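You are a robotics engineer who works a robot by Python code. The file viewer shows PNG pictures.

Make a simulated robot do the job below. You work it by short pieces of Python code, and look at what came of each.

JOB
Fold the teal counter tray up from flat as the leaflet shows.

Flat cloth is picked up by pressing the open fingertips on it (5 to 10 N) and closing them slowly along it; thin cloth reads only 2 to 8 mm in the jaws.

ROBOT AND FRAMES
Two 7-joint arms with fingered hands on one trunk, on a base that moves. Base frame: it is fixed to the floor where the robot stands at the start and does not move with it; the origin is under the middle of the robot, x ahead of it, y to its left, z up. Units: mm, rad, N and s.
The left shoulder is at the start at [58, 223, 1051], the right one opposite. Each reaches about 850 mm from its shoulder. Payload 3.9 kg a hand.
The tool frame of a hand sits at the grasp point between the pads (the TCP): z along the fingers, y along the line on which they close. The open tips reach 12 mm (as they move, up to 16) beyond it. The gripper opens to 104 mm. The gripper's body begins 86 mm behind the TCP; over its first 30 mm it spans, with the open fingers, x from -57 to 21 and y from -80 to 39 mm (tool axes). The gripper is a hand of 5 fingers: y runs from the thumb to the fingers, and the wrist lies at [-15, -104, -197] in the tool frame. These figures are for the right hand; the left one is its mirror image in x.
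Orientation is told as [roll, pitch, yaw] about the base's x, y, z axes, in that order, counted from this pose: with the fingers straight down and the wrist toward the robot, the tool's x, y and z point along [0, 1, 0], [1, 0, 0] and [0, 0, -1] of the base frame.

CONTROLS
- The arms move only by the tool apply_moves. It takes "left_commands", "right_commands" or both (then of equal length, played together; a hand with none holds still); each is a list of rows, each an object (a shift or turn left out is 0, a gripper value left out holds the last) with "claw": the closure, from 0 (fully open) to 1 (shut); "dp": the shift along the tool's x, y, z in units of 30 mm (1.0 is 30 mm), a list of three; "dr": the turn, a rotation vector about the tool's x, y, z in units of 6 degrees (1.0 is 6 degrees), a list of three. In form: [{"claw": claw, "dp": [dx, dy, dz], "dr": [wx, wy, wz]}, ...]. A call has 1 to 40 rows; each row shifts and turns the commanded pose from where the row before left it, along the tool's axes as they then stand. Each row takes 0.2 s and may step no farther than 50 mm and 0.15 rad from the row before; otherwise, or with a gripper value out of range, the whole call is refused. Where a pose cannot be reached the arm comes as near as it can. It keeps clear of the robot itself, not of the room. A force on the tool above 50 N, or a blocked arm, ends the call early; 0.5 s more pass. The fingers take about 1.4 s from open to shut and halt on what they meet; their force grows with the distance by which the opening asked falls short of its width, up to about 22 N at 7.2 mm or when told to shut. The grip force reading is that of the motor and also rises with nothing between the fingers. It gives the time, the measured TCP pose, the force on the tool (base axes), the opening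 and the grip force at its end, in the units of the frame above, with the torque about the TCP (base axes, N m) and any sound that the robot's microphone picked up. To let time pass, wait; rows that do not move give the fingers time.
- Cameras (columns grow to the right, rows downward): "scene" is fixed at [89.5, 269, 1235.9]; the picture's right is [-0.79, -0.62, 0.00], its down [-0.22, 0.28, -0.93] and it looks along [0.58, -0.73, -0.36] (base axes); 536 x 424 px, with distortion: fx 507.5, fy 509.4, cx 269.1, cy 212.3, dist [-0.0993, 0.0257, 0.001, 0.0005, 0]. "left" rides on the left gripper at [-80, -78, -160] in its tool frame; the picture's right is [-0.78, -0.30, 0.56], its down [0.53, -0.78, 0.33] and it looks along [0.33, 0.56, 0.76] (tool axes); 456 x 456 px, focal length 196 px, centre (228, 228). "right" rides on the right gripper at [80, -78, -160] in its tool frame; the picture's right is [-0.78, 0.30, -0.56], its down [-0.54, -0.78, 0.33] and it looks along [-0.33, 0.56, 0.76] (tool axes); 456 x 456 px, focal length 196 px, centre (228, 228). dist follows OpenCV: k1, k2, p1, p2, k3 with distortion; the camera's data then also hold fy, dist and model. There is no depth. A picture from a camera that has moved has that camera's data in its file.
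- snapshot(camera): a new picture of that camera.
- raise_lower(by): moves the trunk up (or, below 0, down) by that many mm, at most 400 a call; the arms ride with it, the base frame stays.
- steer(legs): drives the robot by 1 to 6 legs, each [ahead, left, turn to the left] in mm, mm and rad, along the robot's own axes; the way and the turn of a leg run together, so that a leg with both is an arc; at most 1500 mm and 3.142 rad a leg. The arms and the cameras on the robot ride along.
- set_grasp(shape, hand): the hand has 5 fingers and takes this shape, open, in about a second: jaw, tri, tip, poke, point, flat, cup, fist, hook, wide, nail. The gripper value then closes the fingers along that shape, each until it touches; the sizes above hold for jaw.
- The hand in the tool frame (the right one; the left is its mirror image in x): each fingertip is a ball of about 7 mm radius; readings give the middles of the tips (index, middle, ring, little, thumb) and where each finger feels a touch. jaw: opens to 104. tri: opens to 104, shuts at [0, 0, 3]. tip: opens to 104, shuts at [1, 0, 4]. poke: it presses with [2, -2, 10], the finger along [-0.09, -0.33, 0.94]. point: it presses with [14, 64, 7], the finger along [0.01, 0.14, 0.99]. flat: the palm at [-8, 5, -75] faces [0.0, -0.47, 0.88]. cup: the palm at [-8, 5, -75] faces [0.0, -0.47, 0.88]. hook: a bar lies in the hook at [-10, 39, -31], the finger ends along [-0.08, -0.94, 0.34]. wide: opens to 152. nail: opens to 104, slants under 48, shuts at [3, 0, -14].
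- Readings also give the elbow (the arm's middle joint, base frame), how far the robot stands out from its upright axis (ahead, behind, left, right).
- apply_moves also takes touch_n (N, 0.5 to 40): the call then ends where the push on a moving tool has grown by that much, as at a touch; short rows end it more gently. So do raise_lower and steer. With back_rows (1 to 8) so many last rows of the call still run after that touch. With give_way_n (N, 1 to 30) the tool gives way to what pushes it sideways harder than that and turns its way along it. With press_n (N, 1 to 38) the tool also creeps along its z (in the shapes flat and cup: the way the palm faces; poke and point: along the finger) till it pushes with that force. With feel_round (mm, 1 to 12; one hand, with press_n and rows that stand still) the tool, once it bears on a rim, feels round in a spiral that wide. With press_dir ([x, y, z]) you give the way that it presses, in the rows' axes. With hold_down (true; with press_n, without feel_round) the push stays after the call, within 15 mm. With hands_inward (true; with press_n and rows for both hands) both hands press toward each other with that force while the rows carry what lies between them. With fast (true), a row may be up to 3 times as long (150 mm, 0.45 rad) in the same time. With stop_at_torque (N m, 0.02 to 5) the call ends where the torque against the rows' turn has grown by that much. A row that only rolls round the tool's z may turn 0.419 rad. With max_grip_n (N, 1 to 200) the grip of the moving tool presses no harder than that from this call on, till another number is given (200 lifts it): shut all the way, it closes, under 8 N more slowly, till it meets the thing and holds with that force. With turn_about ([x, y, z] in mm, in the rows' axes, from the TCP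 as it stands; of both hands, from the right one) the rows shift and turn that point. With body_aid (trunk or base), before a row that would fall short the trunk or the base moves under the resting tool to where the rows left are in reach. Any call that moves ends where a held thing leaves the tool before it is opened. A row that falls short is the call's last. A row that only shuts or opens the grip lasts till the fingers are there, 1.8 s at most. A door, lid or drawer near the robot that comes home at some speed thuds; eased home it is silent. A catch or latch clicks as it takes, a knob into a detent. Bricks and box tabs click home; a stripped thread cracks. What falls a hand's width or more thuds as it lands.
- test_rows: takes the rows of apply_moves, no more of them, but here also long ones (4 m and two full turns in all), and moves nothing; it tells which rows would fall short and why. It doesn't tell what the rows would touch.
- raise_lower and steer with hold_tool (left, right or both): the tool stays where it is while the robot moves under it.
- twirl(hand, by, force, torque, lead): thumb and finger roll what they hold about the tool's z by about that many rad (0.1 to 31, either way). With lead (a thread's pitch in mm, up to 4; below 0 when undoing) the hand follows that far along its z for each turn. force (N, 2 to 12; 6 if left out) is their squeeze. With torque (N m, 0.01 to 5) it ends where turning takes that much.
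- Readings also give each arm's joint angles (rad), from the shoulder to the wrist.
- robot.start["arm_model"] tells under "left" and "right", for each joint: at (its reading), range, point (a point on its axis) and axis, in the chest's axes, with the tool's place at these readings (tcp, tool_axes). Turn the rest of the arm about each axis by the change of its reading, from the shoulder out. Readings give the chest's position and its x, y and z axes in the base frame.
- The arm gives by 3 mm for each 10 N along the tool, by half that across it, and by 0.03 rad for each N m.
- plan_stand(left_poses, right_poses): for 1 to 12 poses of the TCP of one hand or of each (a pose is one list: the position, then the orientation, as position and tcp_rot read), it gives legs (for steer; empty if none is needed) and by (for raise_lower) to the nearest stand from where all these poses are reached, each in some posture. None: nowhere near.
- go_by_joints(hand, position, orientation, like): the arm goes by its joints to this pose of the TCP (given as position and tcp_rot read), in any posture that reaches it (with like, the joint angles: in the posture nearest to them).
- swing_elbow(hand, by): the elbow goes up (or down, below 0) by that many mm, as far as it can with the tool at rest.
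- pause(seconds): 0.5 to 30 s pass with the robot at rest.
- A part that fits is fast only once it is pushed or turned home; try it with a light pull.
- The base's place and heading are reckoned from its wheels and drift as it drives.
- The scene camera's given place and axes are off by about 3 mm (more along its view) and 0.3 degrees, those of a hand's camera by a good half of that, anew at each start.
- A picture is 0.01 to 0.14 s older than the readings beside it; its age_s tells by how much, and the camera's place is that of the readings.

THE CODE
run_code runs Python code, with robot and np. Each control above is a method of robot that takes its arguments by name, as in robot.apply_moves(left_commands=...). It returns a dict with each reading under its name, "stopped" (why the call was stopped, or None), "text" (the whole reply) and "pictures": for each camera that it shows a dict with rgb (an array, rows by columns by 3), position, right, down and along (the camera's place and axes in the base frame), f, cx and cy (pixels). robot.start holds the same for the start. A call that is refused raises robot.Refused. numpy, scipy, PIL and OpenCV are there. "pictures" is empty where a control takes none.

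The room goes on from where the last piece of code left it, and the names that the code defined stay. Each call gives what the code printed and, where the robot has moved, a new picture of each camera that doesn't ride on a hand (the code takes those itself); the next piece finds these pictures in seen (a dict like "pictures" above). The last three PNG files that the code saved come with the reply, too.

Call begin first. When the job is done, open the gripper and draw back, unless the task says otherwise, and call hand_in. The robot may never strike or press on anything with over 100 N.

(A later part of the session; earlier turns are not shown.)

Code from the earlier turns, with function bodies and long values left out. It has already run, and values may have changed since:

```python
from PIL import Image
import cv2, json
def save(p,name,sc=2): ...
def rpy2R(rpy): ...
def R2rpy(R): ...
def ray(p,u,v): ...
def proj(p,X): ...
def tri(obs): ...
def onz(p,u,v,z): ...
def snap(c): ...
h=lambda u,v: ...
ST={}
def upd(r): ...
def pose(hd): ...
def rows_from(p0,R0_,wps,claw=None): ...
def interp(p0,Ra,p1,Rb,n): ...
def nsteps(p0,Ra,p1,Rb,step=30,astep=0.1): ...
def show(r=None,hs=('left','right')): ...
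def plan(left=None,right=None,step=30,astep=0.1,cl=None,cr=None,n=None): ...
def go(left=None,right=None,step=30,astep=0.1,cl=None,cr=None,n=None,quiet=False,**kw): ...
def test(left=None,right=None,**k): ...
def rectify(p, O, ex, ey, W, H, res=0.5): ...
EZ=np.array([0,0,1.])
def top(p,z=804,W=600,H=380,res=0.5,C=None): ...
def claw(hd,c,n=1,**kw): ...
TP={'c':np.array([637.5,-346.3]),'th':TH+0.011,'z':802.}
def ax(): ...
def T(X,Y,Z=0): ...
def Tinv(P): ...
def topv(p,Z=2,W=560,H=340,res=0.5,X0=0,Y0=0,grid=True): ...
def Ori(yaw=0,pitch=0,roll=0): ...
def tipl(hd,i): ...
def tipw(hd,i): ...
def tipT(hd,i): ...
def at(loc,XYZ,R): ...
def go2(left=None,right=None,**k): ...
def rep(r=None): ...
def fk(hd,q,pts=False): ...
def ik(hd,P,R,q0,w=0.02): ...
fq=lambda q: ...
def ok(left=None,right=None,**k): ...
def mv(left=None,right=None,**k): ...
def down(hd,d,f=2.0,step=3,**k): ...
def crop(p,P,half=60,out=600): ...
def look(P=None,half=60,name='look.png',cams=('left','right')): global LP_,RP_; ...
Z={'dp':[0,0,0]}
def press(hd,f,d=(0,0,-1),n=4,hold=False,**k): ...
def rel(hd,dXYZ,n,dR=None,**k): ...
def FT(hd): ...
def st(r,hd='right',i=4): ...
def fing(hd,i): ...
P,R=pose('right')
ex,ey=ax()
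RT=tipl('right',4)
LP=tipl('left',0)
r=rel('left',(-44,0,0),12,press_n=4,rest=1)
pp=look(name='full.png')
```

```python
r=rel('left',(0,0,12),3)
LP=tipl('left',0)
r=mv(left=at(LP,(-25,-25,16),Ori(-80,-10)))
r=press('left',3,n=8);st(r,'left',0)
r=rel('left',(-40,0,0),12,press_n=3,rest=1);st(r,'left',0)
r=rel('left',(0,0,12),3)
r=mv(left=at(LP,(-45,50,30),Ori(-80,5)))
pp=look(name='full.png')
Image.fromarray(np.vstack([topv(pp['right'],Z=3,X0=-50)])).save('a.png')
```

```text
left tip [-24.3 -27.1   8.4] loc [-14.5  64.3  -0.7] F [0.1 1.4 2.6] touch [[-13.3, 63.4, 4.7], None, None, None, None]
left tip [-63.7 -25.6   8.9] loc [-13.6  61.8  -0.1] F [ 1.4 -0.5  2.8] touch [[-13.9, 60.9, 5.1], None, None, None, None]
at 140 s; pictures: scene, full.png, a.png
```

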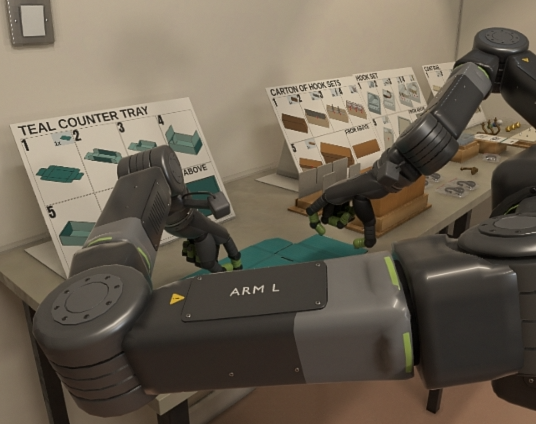

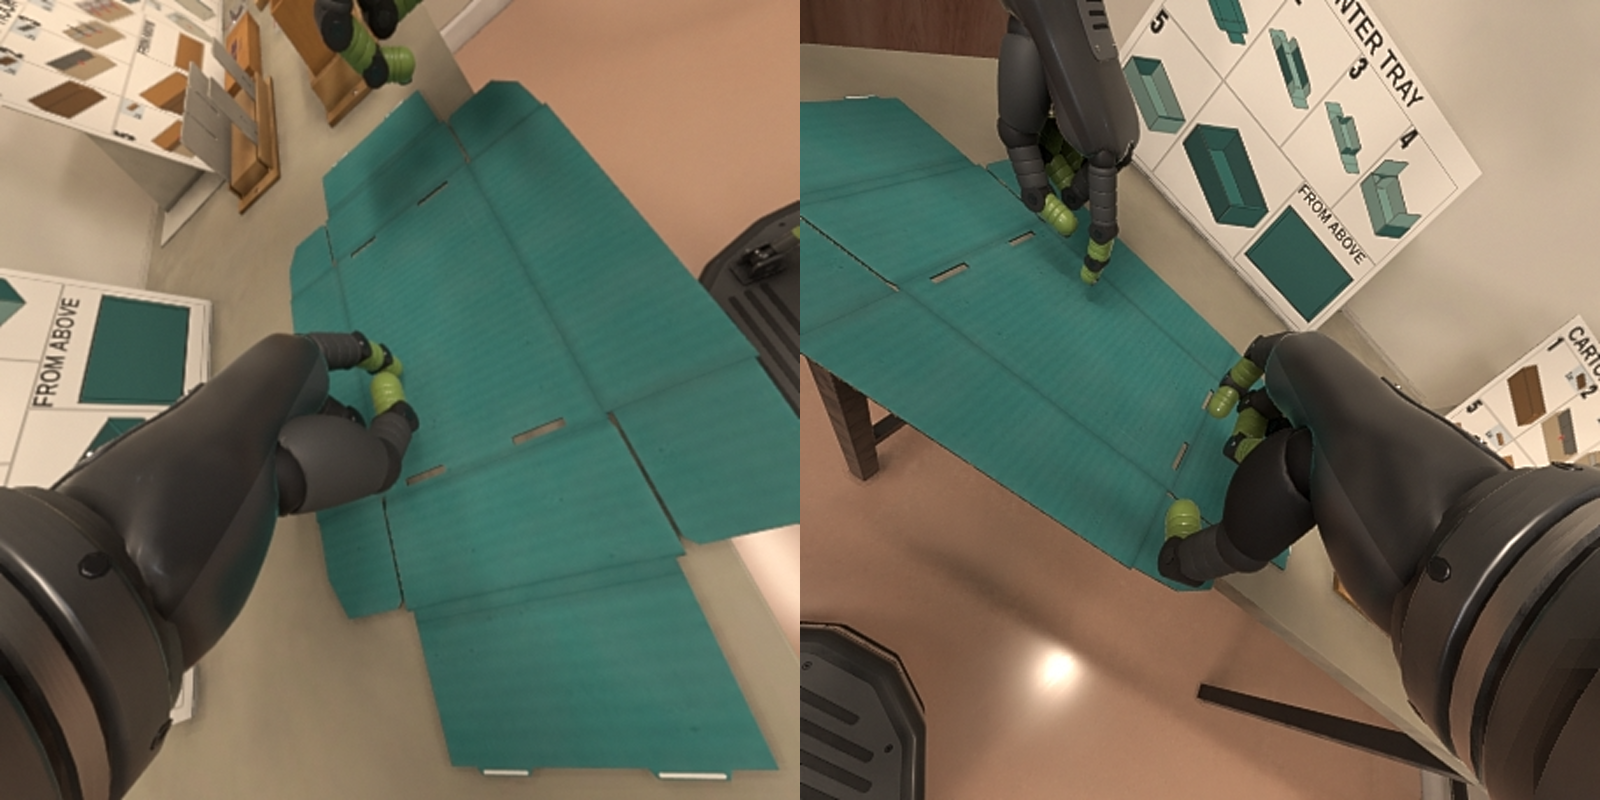

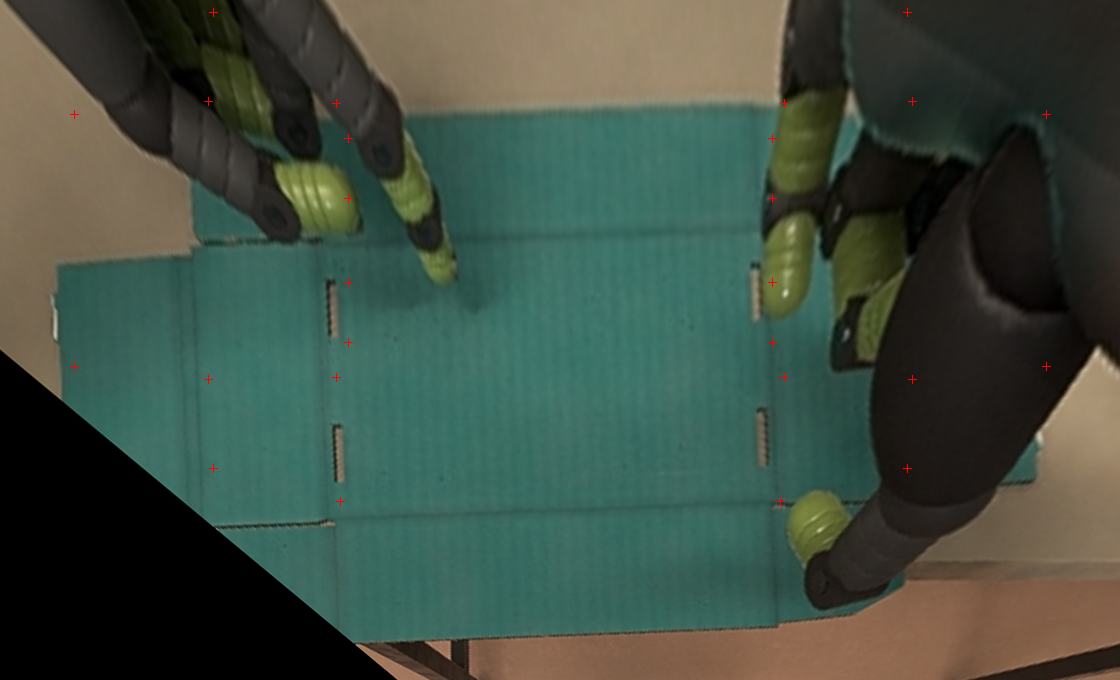

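```python
def fitTP(px,model,X0=0,Y0=0,W=560,H=340,res=0.5):
    px=np.array(px,float);obs=np.stack([X0+H/2-px[:,1]*res,Y0+W/2-px[:,0]*res],1);m=np.array(model,float)
    oc,mc=obs.mean(0),m.mean(0);A=(obs-oc);B=(m-mc)
    a=np.arctan2((B[:,0]*A[:,1]-B[:,1]*A[:,0]).sum(),(A*B).sum());Rm=np.array([[np.cos(a),-np.sin(a)],[np.sin(a),np.cos(a)]])
    t=oc-Rm@mc;print('shift',t,'rot deg',round(np.degrees(a),2),'res',np.linalg.norm(m@Rm.T+t-obs,axis=1))
    TP['c']=T(t[0],t[1])[:2];TP['th']+=a
SL=[(36,106),(-36,106),(36,-106),(-36,-106)]
fitTP([(332,308),(338,453),(756,291),(762,437)],SL,X0=-50)
LP=tipl('left',0)
r=mv(left=at(LP,(12,42,16),Ori(-88,0)))
r=press('left',11,n=8,hold=True);st(r,'left',0)
RT=tipl('right',4);print(RT)
r=mv(right=at(RT,(-155,-15,40),Ori(12,-35)));rep(r)
r=mv(right=at(RT,(-155,-15,-14),Ori(12,-35)),step=12);rep(r)
r=go(right=at(RT,(-118,-15,-14),Ori(12,-35)),step=6,touch_n=4,quiet=True);rep(r)
pp=look(name='full.png')
```

```text
shift [-66.1   6.5] rot deg 2.24 res [0.3 0.3 0.5 0.6]
left tip [11.1 40.8  7.6] loc [-13.5  63.1   0.1] F [-0.9  3.7 10.8] touch [[-16.1, 66.4, 4.8], None, None, None, None]
[ -0.4 -33.6 -11.6]
  left idx [10.6 39.2  6.6] thb [ 5.8 73.  33.3] F [ 0.   2.  11.5] w 0.0 {'left_touch': [[-15.1, 66.2, 5.4], None, None, None, None]}
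  right idx [-100.4   -4.6   77.8] thb [-154.3  -16.3   40. ] F [-0.1  0.1  0.2] w 51.4 {}
  left idx [10.6 38.7  6.7] thb [ 5.7 72.5 33.3] F [-0.7  0.2  9.5] w 96.2 {'left_touch': [[-15.8, 66.8, 5.1], None, None, None, None]}
  right idx [-101.2   -4.3   23.9] thb [-155.2  -15.5  -13.9] F [ 0.3  0.4 -0.1] w 51.4 {}
  left idx [11.4 39.7  6.7] thb [ 6.6 72.1 33.2] F [-1.5  0.5  9.7] w 96.2 {'left_touch': [[-14.8, 65.6, 4.7], None, None, None, None]}
  right idx [-63.6  -2.5  23.2] thb [-117.6  -14.1  -14.4] F [ 0.5 -0.7  0.1] w 51.4 {}
at 149 s; pictures: scene, full.png
```

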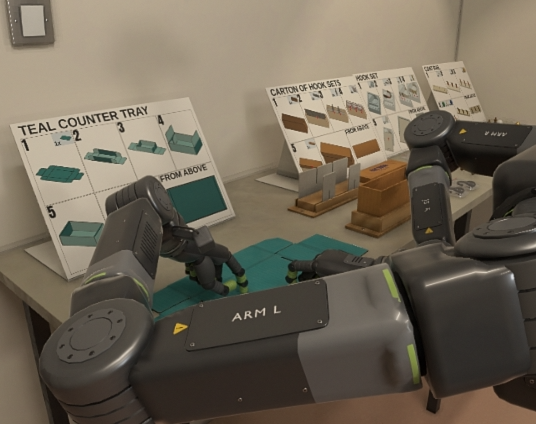

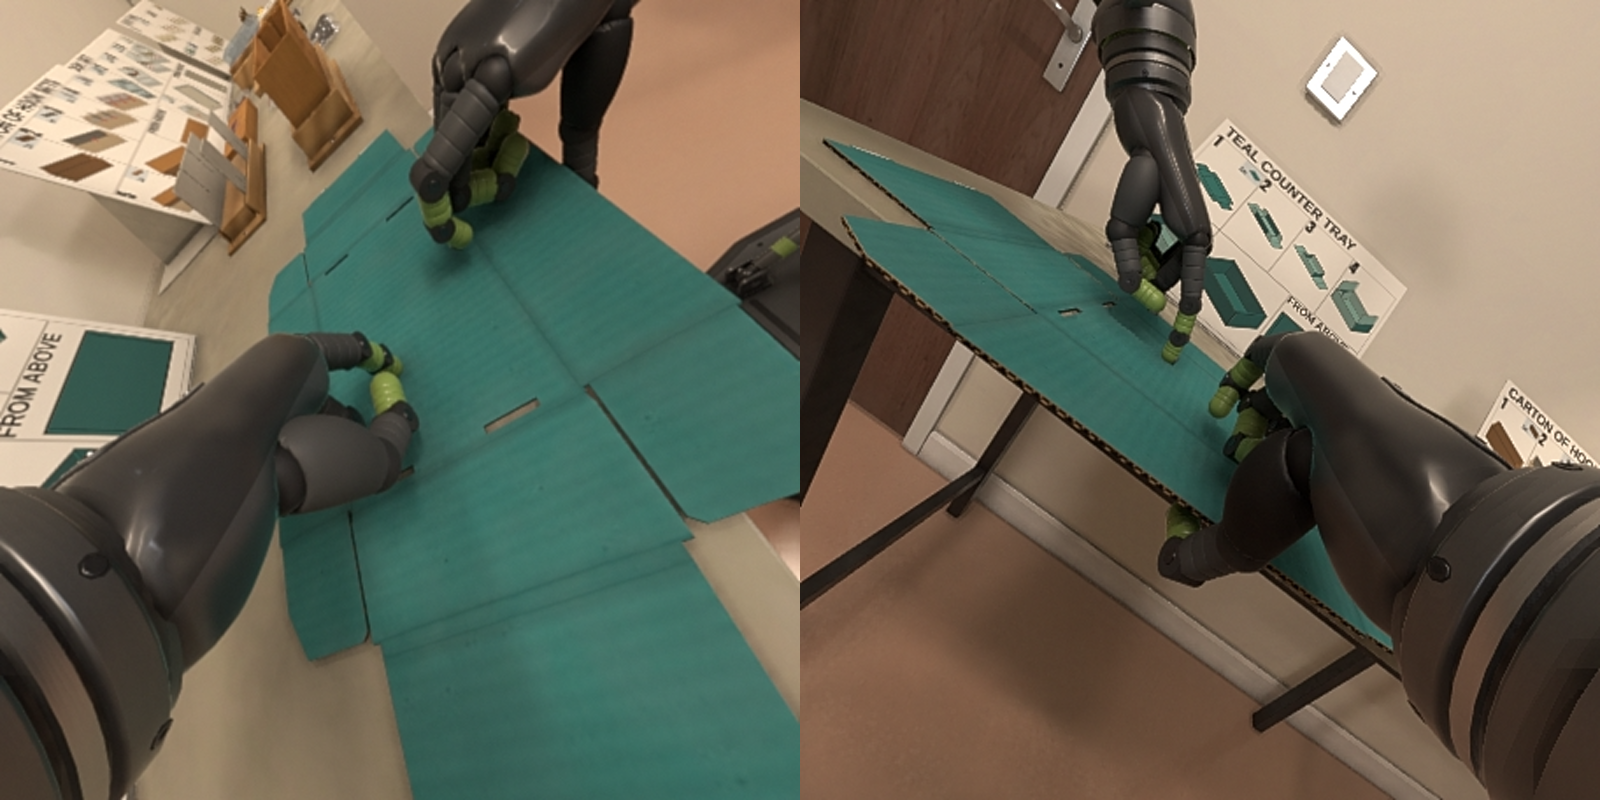

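```python
def path(hd,wps,rest=True,**k):
    P,R=pose(hd);rows=rows_from(P,R,wps)
    if rest: rows+=[Z]*3
    return upd(robot.apply_moves(**{hd+'_commands':rows},**k))
def arcpt(a,rho=50,off=10,hx=68.3,hz=1.5):
    a=np.radians(a);return hx+rho*np.cos(a)+off*np.sin(a), hz+rho*np.sin(a)-off*np.cos(a)
def nearwp(a,Y=-15,pit=-35,rho=50):
    x,z=arcpt(a,rho);return at(RT,(-x,Y,z),Ori(12,pit))
for a0,a1 in((0,10),(10,25),(25,45)):
    r=path('right',[nearwp(a) for a in np.linspace(a0,a1,5)]);print(a1,end=' ');st(r);print('      L',FT('left'))
pp=look(name='full.png')
```

```text
10 right tip [-119.2  -15.7   -1.2] loc [ -0.4 -33.6 -11.6] F [-1.4 -0.3 -2.9] touch [None, None, None, None, [0.7, -29.2, -14.7]]
      L [-1.4  2.1 11.2]
25 right tip [-119.7  -14.1   15.8] loc [  2.7 -34.  -12.5] F [-0.7 -1.  -4.6] touch [None, None, None, None, [1.9, -29.4, -16.0]]
      L [-1.3  0.9 10.8]
45 right tip [-114.5  -11.8   27.5] loc [  1.7 -35.8 -12.4] F [-5.1 -1.5 -3.7] touch [None, None, None, None, [2.0, -30.3, -14.7]]
      L [ 3.   1.6 12.3]
at 155 s; pictures: scene, full.png
```

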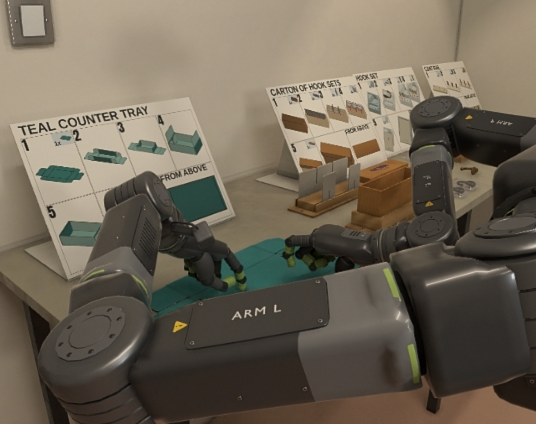

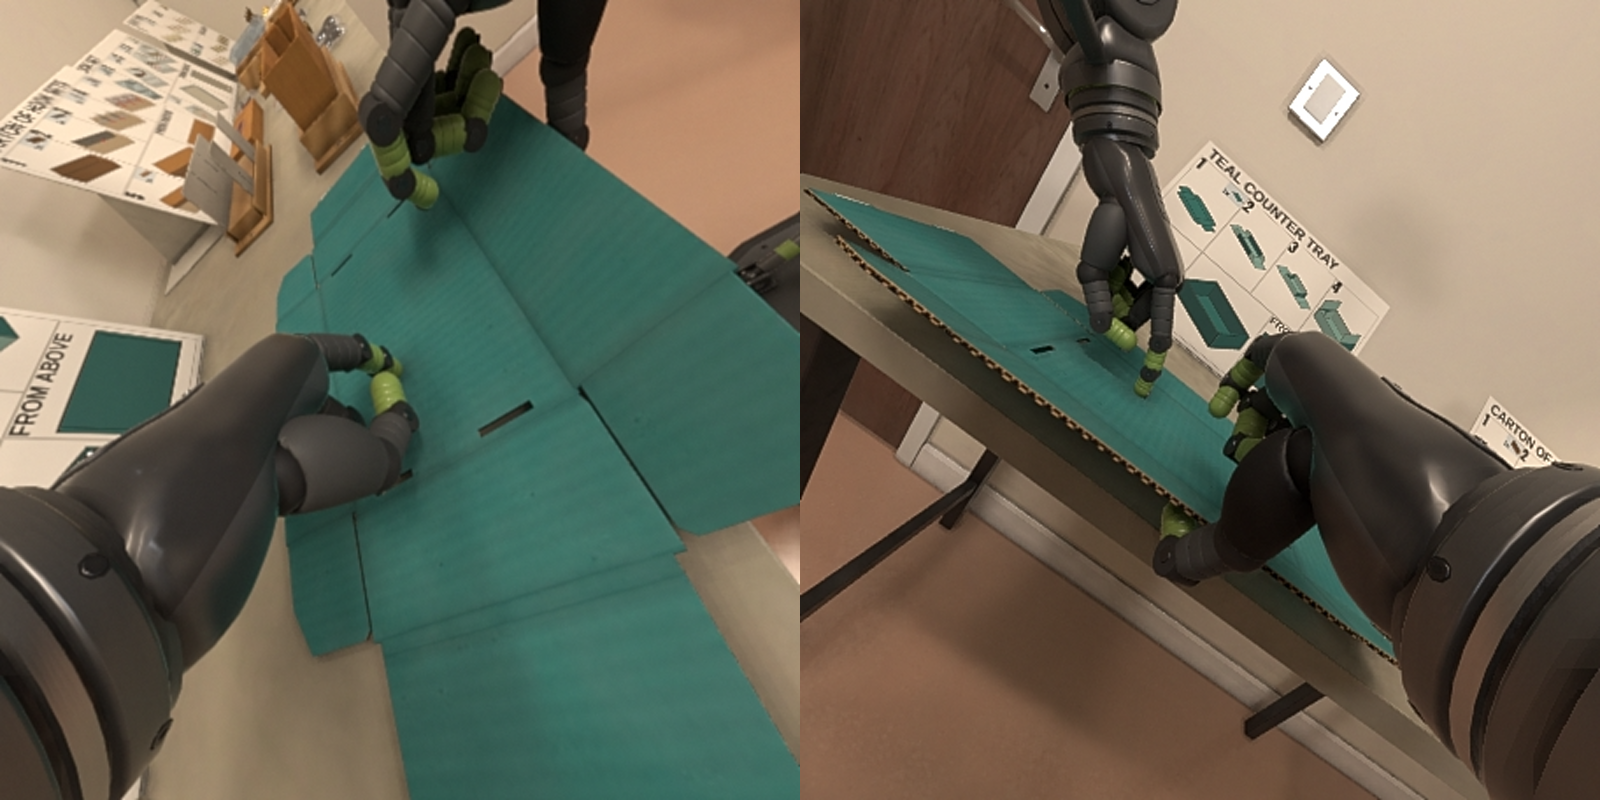

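```python
rep()
r=press('left',20,n=10,hold=True);st(r,'left',0);rep(r);print(FT('right'))
pp=look(name='full.png')
```

```text
left idx [13.4 40.9 13.3] thb [ 7.  73.5 39.6] F [ 3.1  1.5 12.3] w 95.9 {}
  right idx [-57.8  -2.   65.8] thb [-114.5  -11.8   27.5] F [-5.1 -1.3 -3.7] w 51.5 {}
left tip [13.1 40.7 10.5] loc [-14.5  63.2   0.2] F [ 2.   5.7 19.1] touch [[-17.9, 66.9, 5.1], None, None, None, None]
  left idx [13.1 40.7 10.5] thb [ 8.2 75.4 36. ] F [ 2.2  5.6 19.1] w 0.0 {'left_touch': [[-17.9, 66.9, 5.1], None, None, None, None]}
  right idx [-56.4  -2.   65.8] thb [-111.1  -10.8   28.3] F [-1.1 -2.1 -6. ] w 51.4 {'right_touch': [None, None, None, None, [1.6, -28.6, -13.7]]}
[-1.  -2.1 -6. ]
at 158 s; pictures: scene, full.png
```

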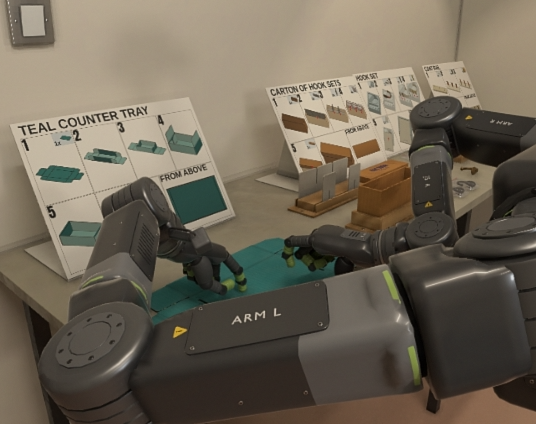

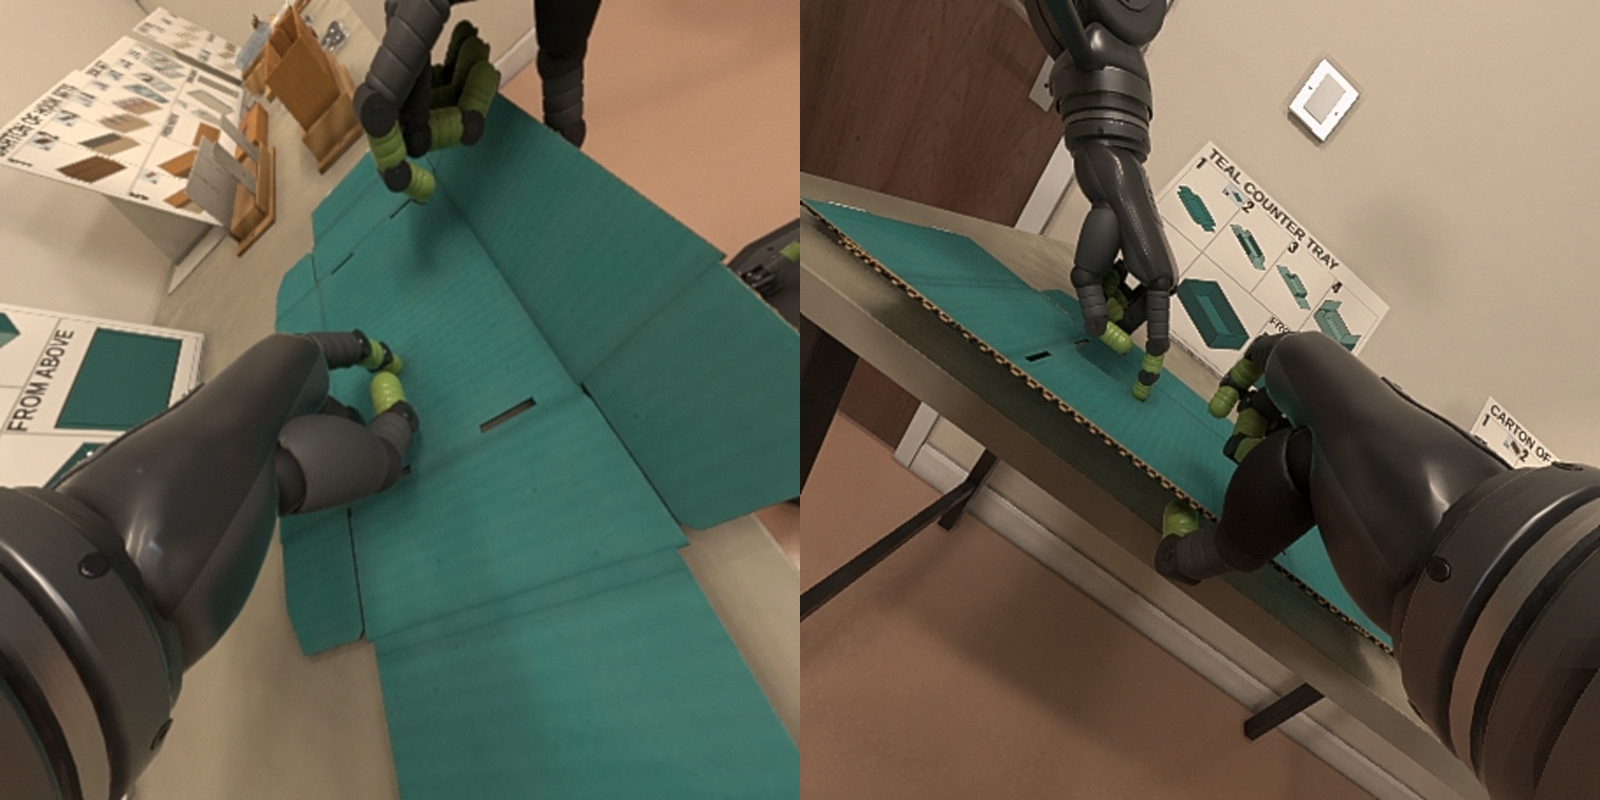

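```python
for a0,a1 in((47,65),(68,90),(93,110)):
    r=path('right',[nearwp(a) for a in np.linspace(a0,a1,6)]);print(a1,end=' ');st(r);print('      L',FT('left'),tipT('left',0))
pp=look(name='full.png')
```

```text
65 right tip [-99.5 -13.2  44.4] loc [  2.8 -33.5 -11.8] F [-2.4 -0.3 -6.2] touch [None, None, None, None, [1.9, -28.9, -12.5]]
      L [ 2.   1.3 18.3] [14.3 38.1  9.6]
90 right tip [-78.9 -10.9  51.1] loc [  1.5 -34.1 -10.8] F [-4.1 -1.3 -0.5] touch [None, None, None, None, [-1.5, -30.3, -3.2]]
      L [ 2.6  3.8 20. ] [13.  39.8  5.8]
110 right tip [-61.3 -13.4  52. ] loc [  1.5 -34.1 -10.8] F [-4.1  2.4  0. ] touch [None, None, None, None, [-0.5, -30.0, -4.5]]
      L [ 2.8  1.6 19.1] [12.6 39.1  7.3]
at 164 s; pictures: scene, full.png
```

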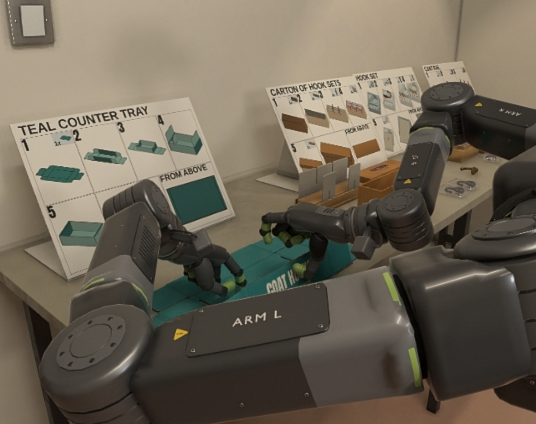

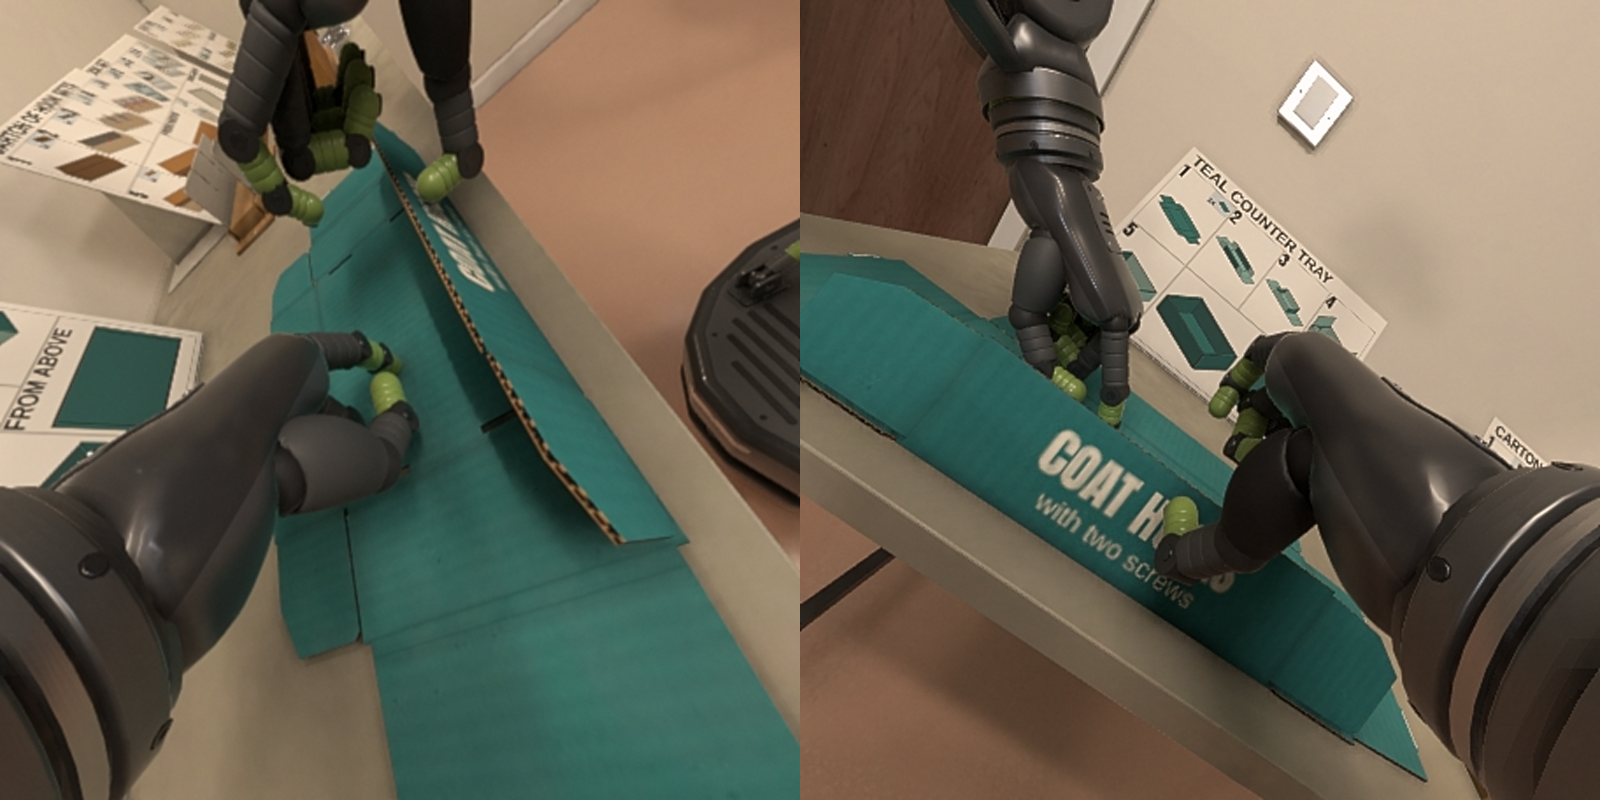

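```python
ANG=dict(N=110,F=0,NL=0,NR=0,FL=0,FR=0,L=0,R=0,Ls=0,Li=0,Rs=0,Ri=0)
HZ=1.5
def model(A=None):
    A={**ANG,**(A or {})};rad=np.radians;polys={}
    polys['B']=np.array([(68.3,112.2,HZ),(68.3,-112.2,HZ),(-68.3,-112.2,HZ),(-68.3,112.2,HZ)])
    for w,sx in(('N',-1),('F',1)):
        a=rad(A[w]);u=np.array([sx*np.cos(a),0,np.sin(a)]);n=np.array([-sx*np.sin(a),0,np.cos(a)]);o=np.array([sx*68.3,0,HZ]);y=np.array([0,1.,0])
        polys[w]=np.array([o+y*110,o+y*110+u*62.2,o-y*110+u*62.2,o-y*110])
        for e,sy in(('L',1),('R',-1)):
            b=rad(A[w+e]);d=y*sy*np.cos(b)+n*np.sin(b);oo=o+y*sy*110
            polys[w+e]=np.array([oo+u*hh+d*l for l,hh in((0,3.5),(0,60),(38,57.5),(63.5,45.7),(63.5,6),(60,3.5))])
    for e,sy in(('L',1),('R',-1)):
        o=np.array([0,sy*112.2,HZ]);x=np.array([1.,0,0]);a=0
        for nm,ln,w0,w1 in((e,63.8,69.5,69.5),(e+'s',7,65,65),(e+'i',60,65,63)):
            a+=rad(A[nm]);u=np.array([0,sy*np.cos(a),np.sin(a)]);o2=o+u*ln
            polys[nm]=np.array([o+x*w0,o2+x*w1,o2-x*w1,o-x*w0]);o=o2
    return polys
def TW(P):
    ex,ey=ax();P=np.atleast_2d(P);return np.array([*TP['c'],TP['z']])+P[:,:1]*ex+P[:,1:2]*ey+P[:,2:3]*EZ
def over(p,A=None,sc=2,only=None):
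    im=cv2.resize(p['rgb'],None,fx=sc,fy=sc,interpolation=cv2.INTER_CUBIC).copy()
    for k,poly in model(A).items():
        if only and k not in only: continue
        pts=np.vstack([np.linspace(poly[i],poly[(i+1)%len(poly)],8) for i in range(len(poly))]);W=TW(pts)
        good=((W-p['position'])@p['along'])>20
        if not good.all(): continue
        uv=(proj(p,W)+.5)*sc-.5
        cv2.polylines(im,[np.round(uv*8).astype(np.int32)],True,(255,60,60),1,cv2.LINE_AA,3)
    return im
def view(A=None,cams=('left','right'),name='full.png',sc=2,ov=True,only=None):
    global PP
    PP={c:snap(c) for c in cams}
    ims=[over(PP[c],A,sc,only) if ov else cv2.resize(PP[c]['rgb'],None,fx=sc,fy=sc,interpolation=cv2.INTER_CUBIC) for c in cams]
    H=max(i.shape[0] for i in ims);Image.fromarray(np.hstack([np.pad(i,((0,H-i.shape[0]),(0,0),(0,0))) for i in ims])).save(name)
view(name='a.png')
for a in(100,90,80,70,60,50):
    r=path('right',[nearwp(a+5),nearwp(a)]);print(a,end=' ');st(r)
    if not r.get('right_touch'): break
r=rel('right',(-25,0,0),3)
view(dict(N=a+5))
```

```text
100 right tip [-69.1 -13.   55. ] loc [  1.3 -32.6 -12.9] F [-2.2  0.4  0.5] touch [None, None, None, None, [-3.0, -28.3, -3.6]]
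90 right tip [-78.7 -14.   50.5] loc [  1.3 -33.6 -12.5] F [-1.6 -0.5  0.2] touch [None, None, None, None, [-1.7, -29.6, -2.7]]
80 right tip [-88.  -13.9  48.9] loc [  2.3 -33.9 -12.5] F [-0.3 -1.  -0.1] touch [None, None, None, None, [-1.6, -29.2, -3.7]]
70 right tip [-95.9 -14.4  45.7] loc [ -0.2 -34.1 -12.6] F [ 0.2 -0.1 -0.2] touch None
at 170 s; pictures: scene, a.png, full.png
```

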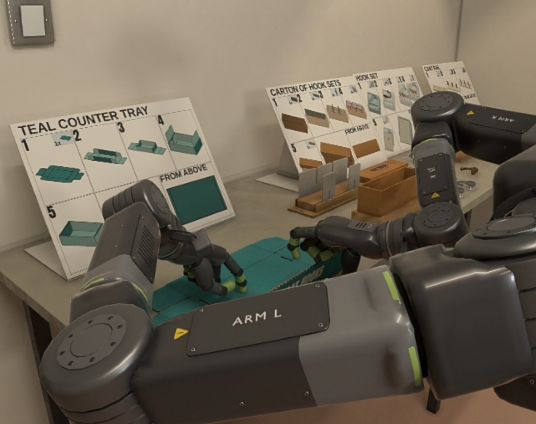

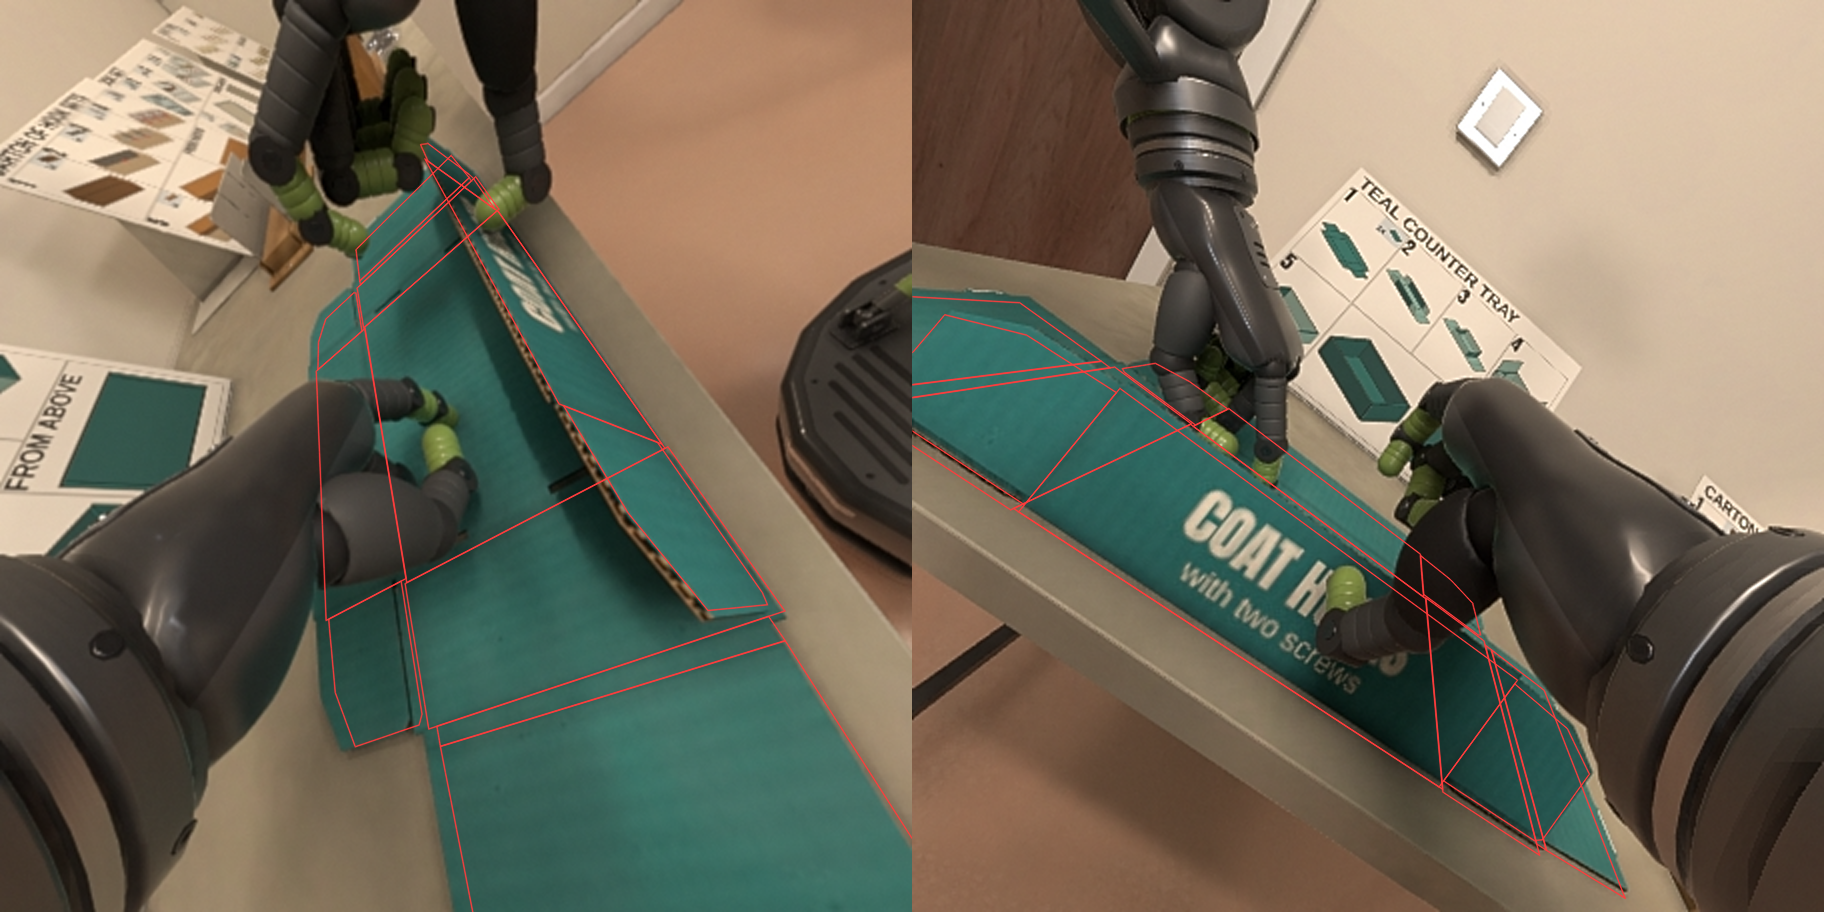

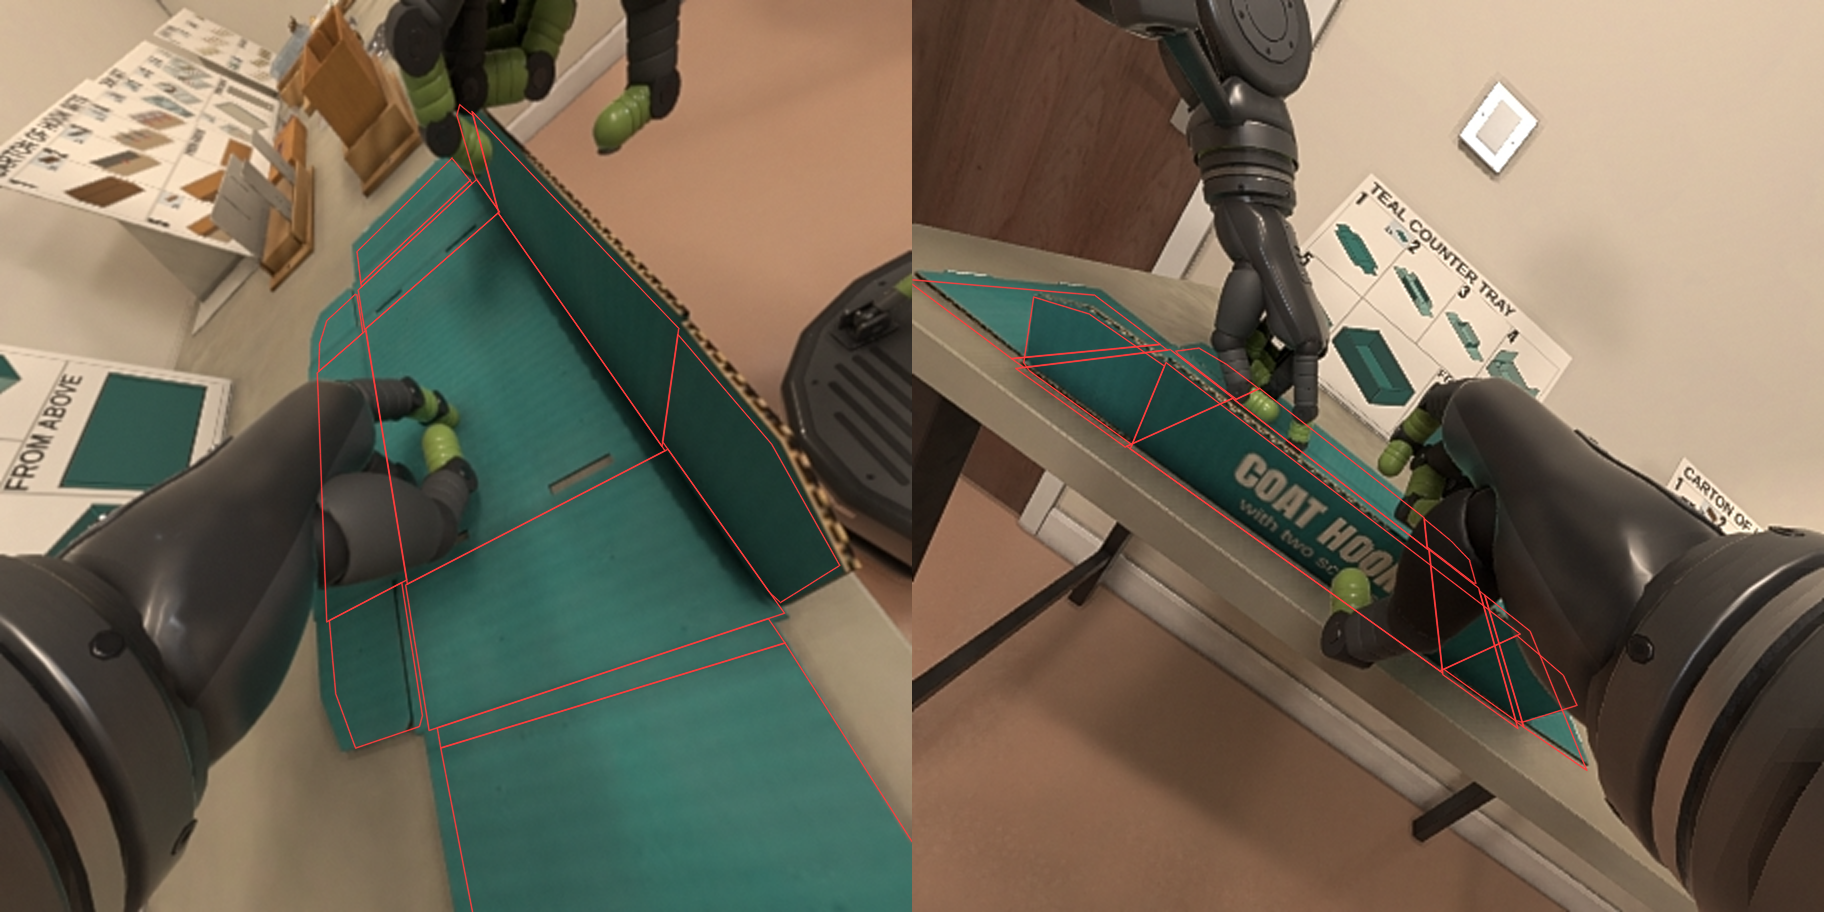

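```python
r=path('right',[nearwp(a,rho=48) for a in np.linspace(62,125,16)]);st(r);print('      L',FT('left'),tipT('left',0))
view(dict(N=124),name='a.png')
r=path('right',[nearwp(a,rho=48) for a in np.linspace(120,72,12)]);st(r)
view(dict(N=88))
```

```text
right tip [-50.  -10.8  49.2] loc [  0.9 -33.6 -12.3] F [-4.5  0.1  2.8] touch [None, None, None, None, [-3.1, -29.8, -3.5]]
      L [ 2.   1.3 19.9] [14.1 39.1  6.9]
right tip [-92.7 -16.3  40.3] loc [  0.1 -34.  -11.5] F [-0.6  0.2  0.1] touch None
at 177 s; pictures: scene, a.png, full.png
```

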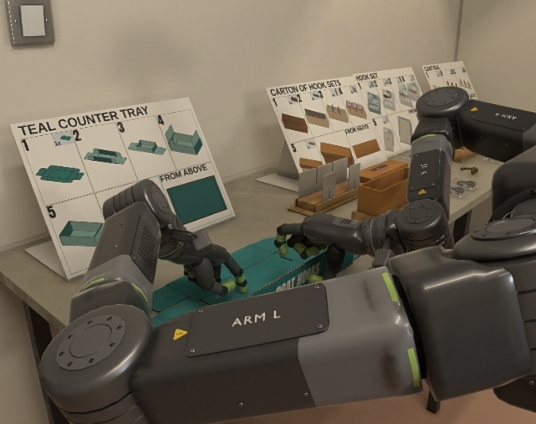

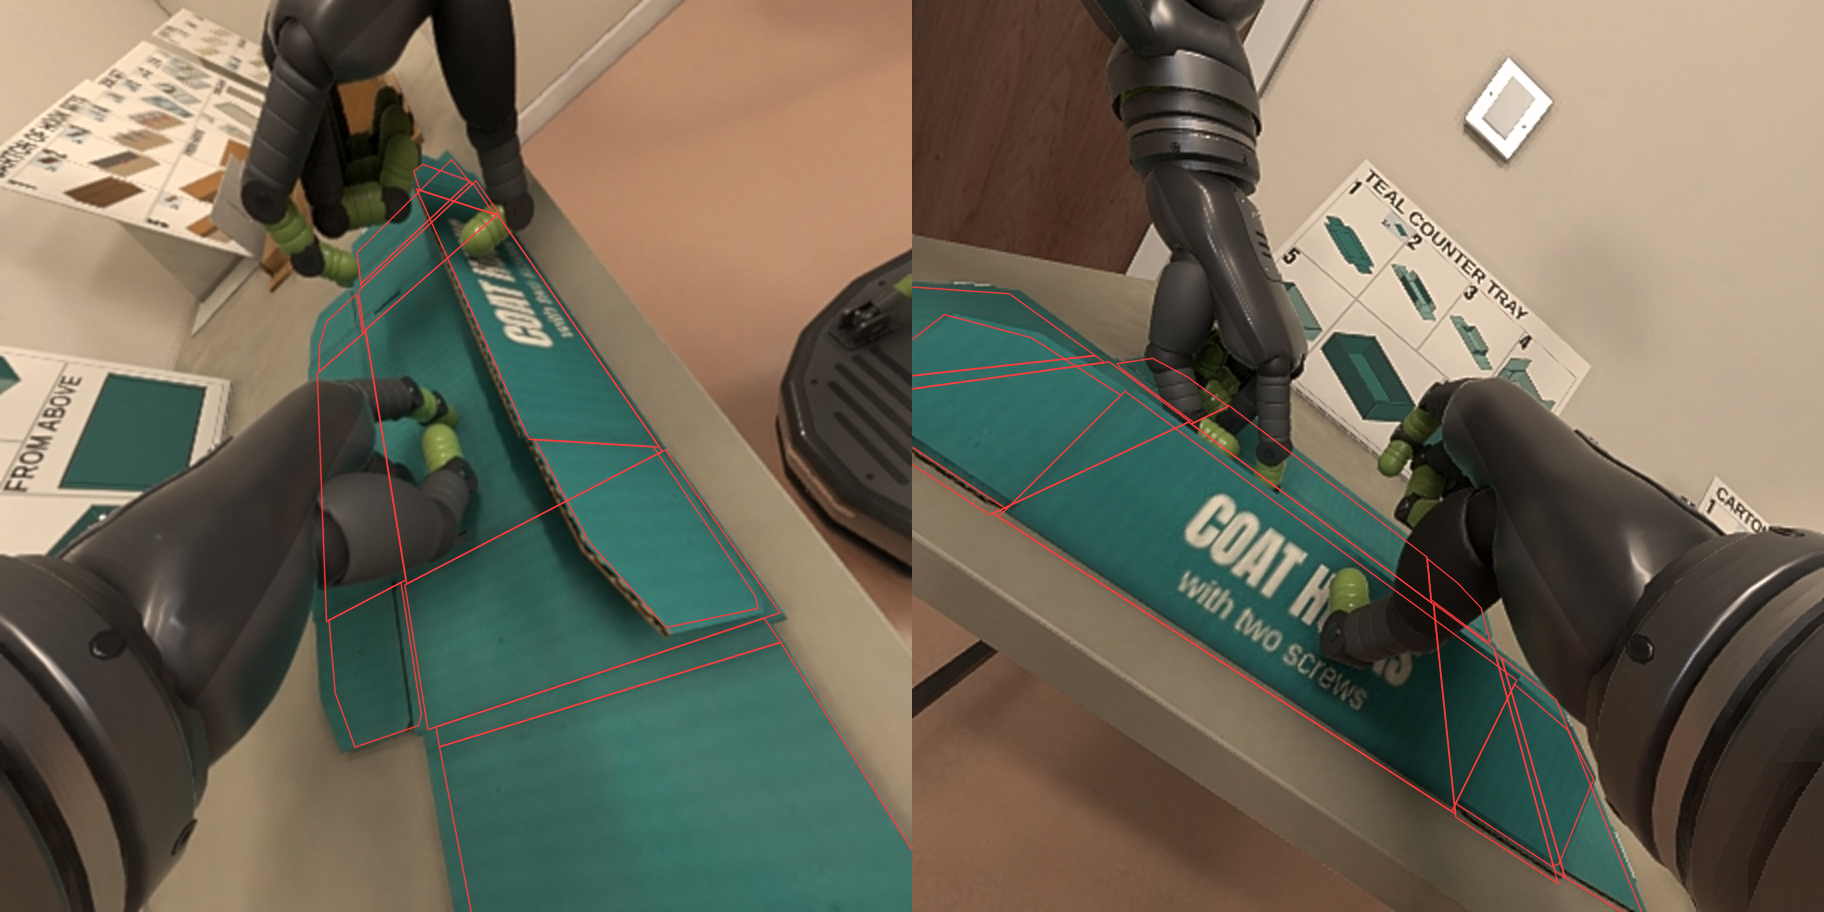

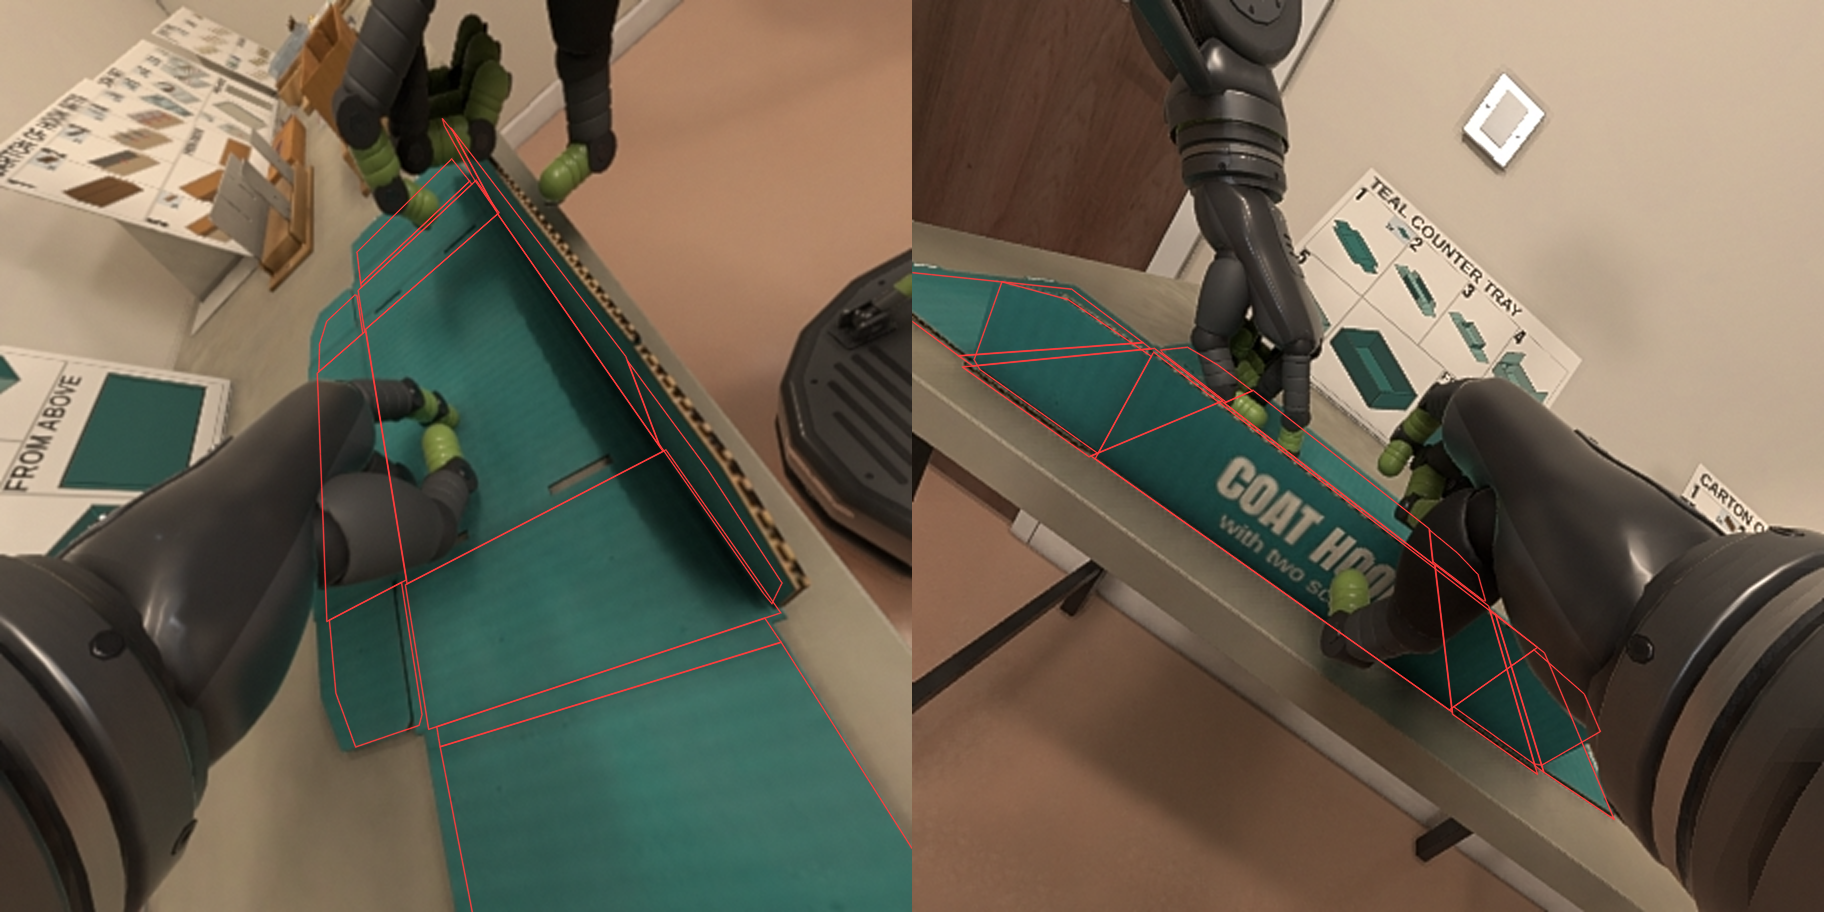

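```python
ANG['N']=84
r=rel('right',(-15,0,70),4)
r=rel('left',(0,0,90),6)
r=mv(right=(T(-60,-130,150),Ori(20,0)),left=(T(-74,70,120),Ori(0,-6)))
upd(robot.set_grasp(shape='jaw',hand='left'));upd(robot.set_grasp(shape='hook',hand='right'))
r=claw('left',0.55,2)
print(ST['left_fingertips'],ST['right_fingertips'])
view()
Image.fromarray(np.vstack([topv(PP['right'],Z=3),topv(PP['left'],Z=3)])).save('a.png')
def spheres(hd,P,R,tips=None):
    S=[((10,55,-80),13),((-10,55,-85),13),((-30,50,-85),13),((-45,42,-88),13),((-15,20,-110),36),((-15,-25,-135),38),((15,-30,-100),20),((-15,-60,-160),45),((-15,-104,-197),55),((86,-88,-174),32),((45,-85,-180),15)]
    m=np.array([-1,1,1]) if hd=='left' else np.ones(3)
    out=[(P+R@(np.array(c)*m),r) for c,r in S]
    for t in (tips or ST[hd+'_fingertips']): out.append((P+R@np.array(t),9))
    return out
def gap(left=None,right=None,lt=None,rt=None):
    a=spheres('left',*(left or pose('left')),lt);b=spheres('right',*(right or pose('right')),rt)
    return min((round(np.linalg.norm(p-q)-r-s,1),i,j) for i,(p,r) in enumerate(a) for j,(q,s) in enumerate(b))
print(gap())
```

```text
[[-6.2, 31.3, 4.4], [11.6, 31.2, 4.0], [26.7, 31.0, 0.2], [41.7, 32.5, -11.8], [0.4, -30.7, 3.3]] [[8.8, 32.4, -16.4], [-10.3, 37.6, -10.4], [-28.4, 31.4, -16.4], [-46.7, 21.5, -30.1], [49.1, 48.2, -42.7]]
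(np.float64(10.7), 9, 9)
at 189 s; pictures: scene, full.png, a.png
```

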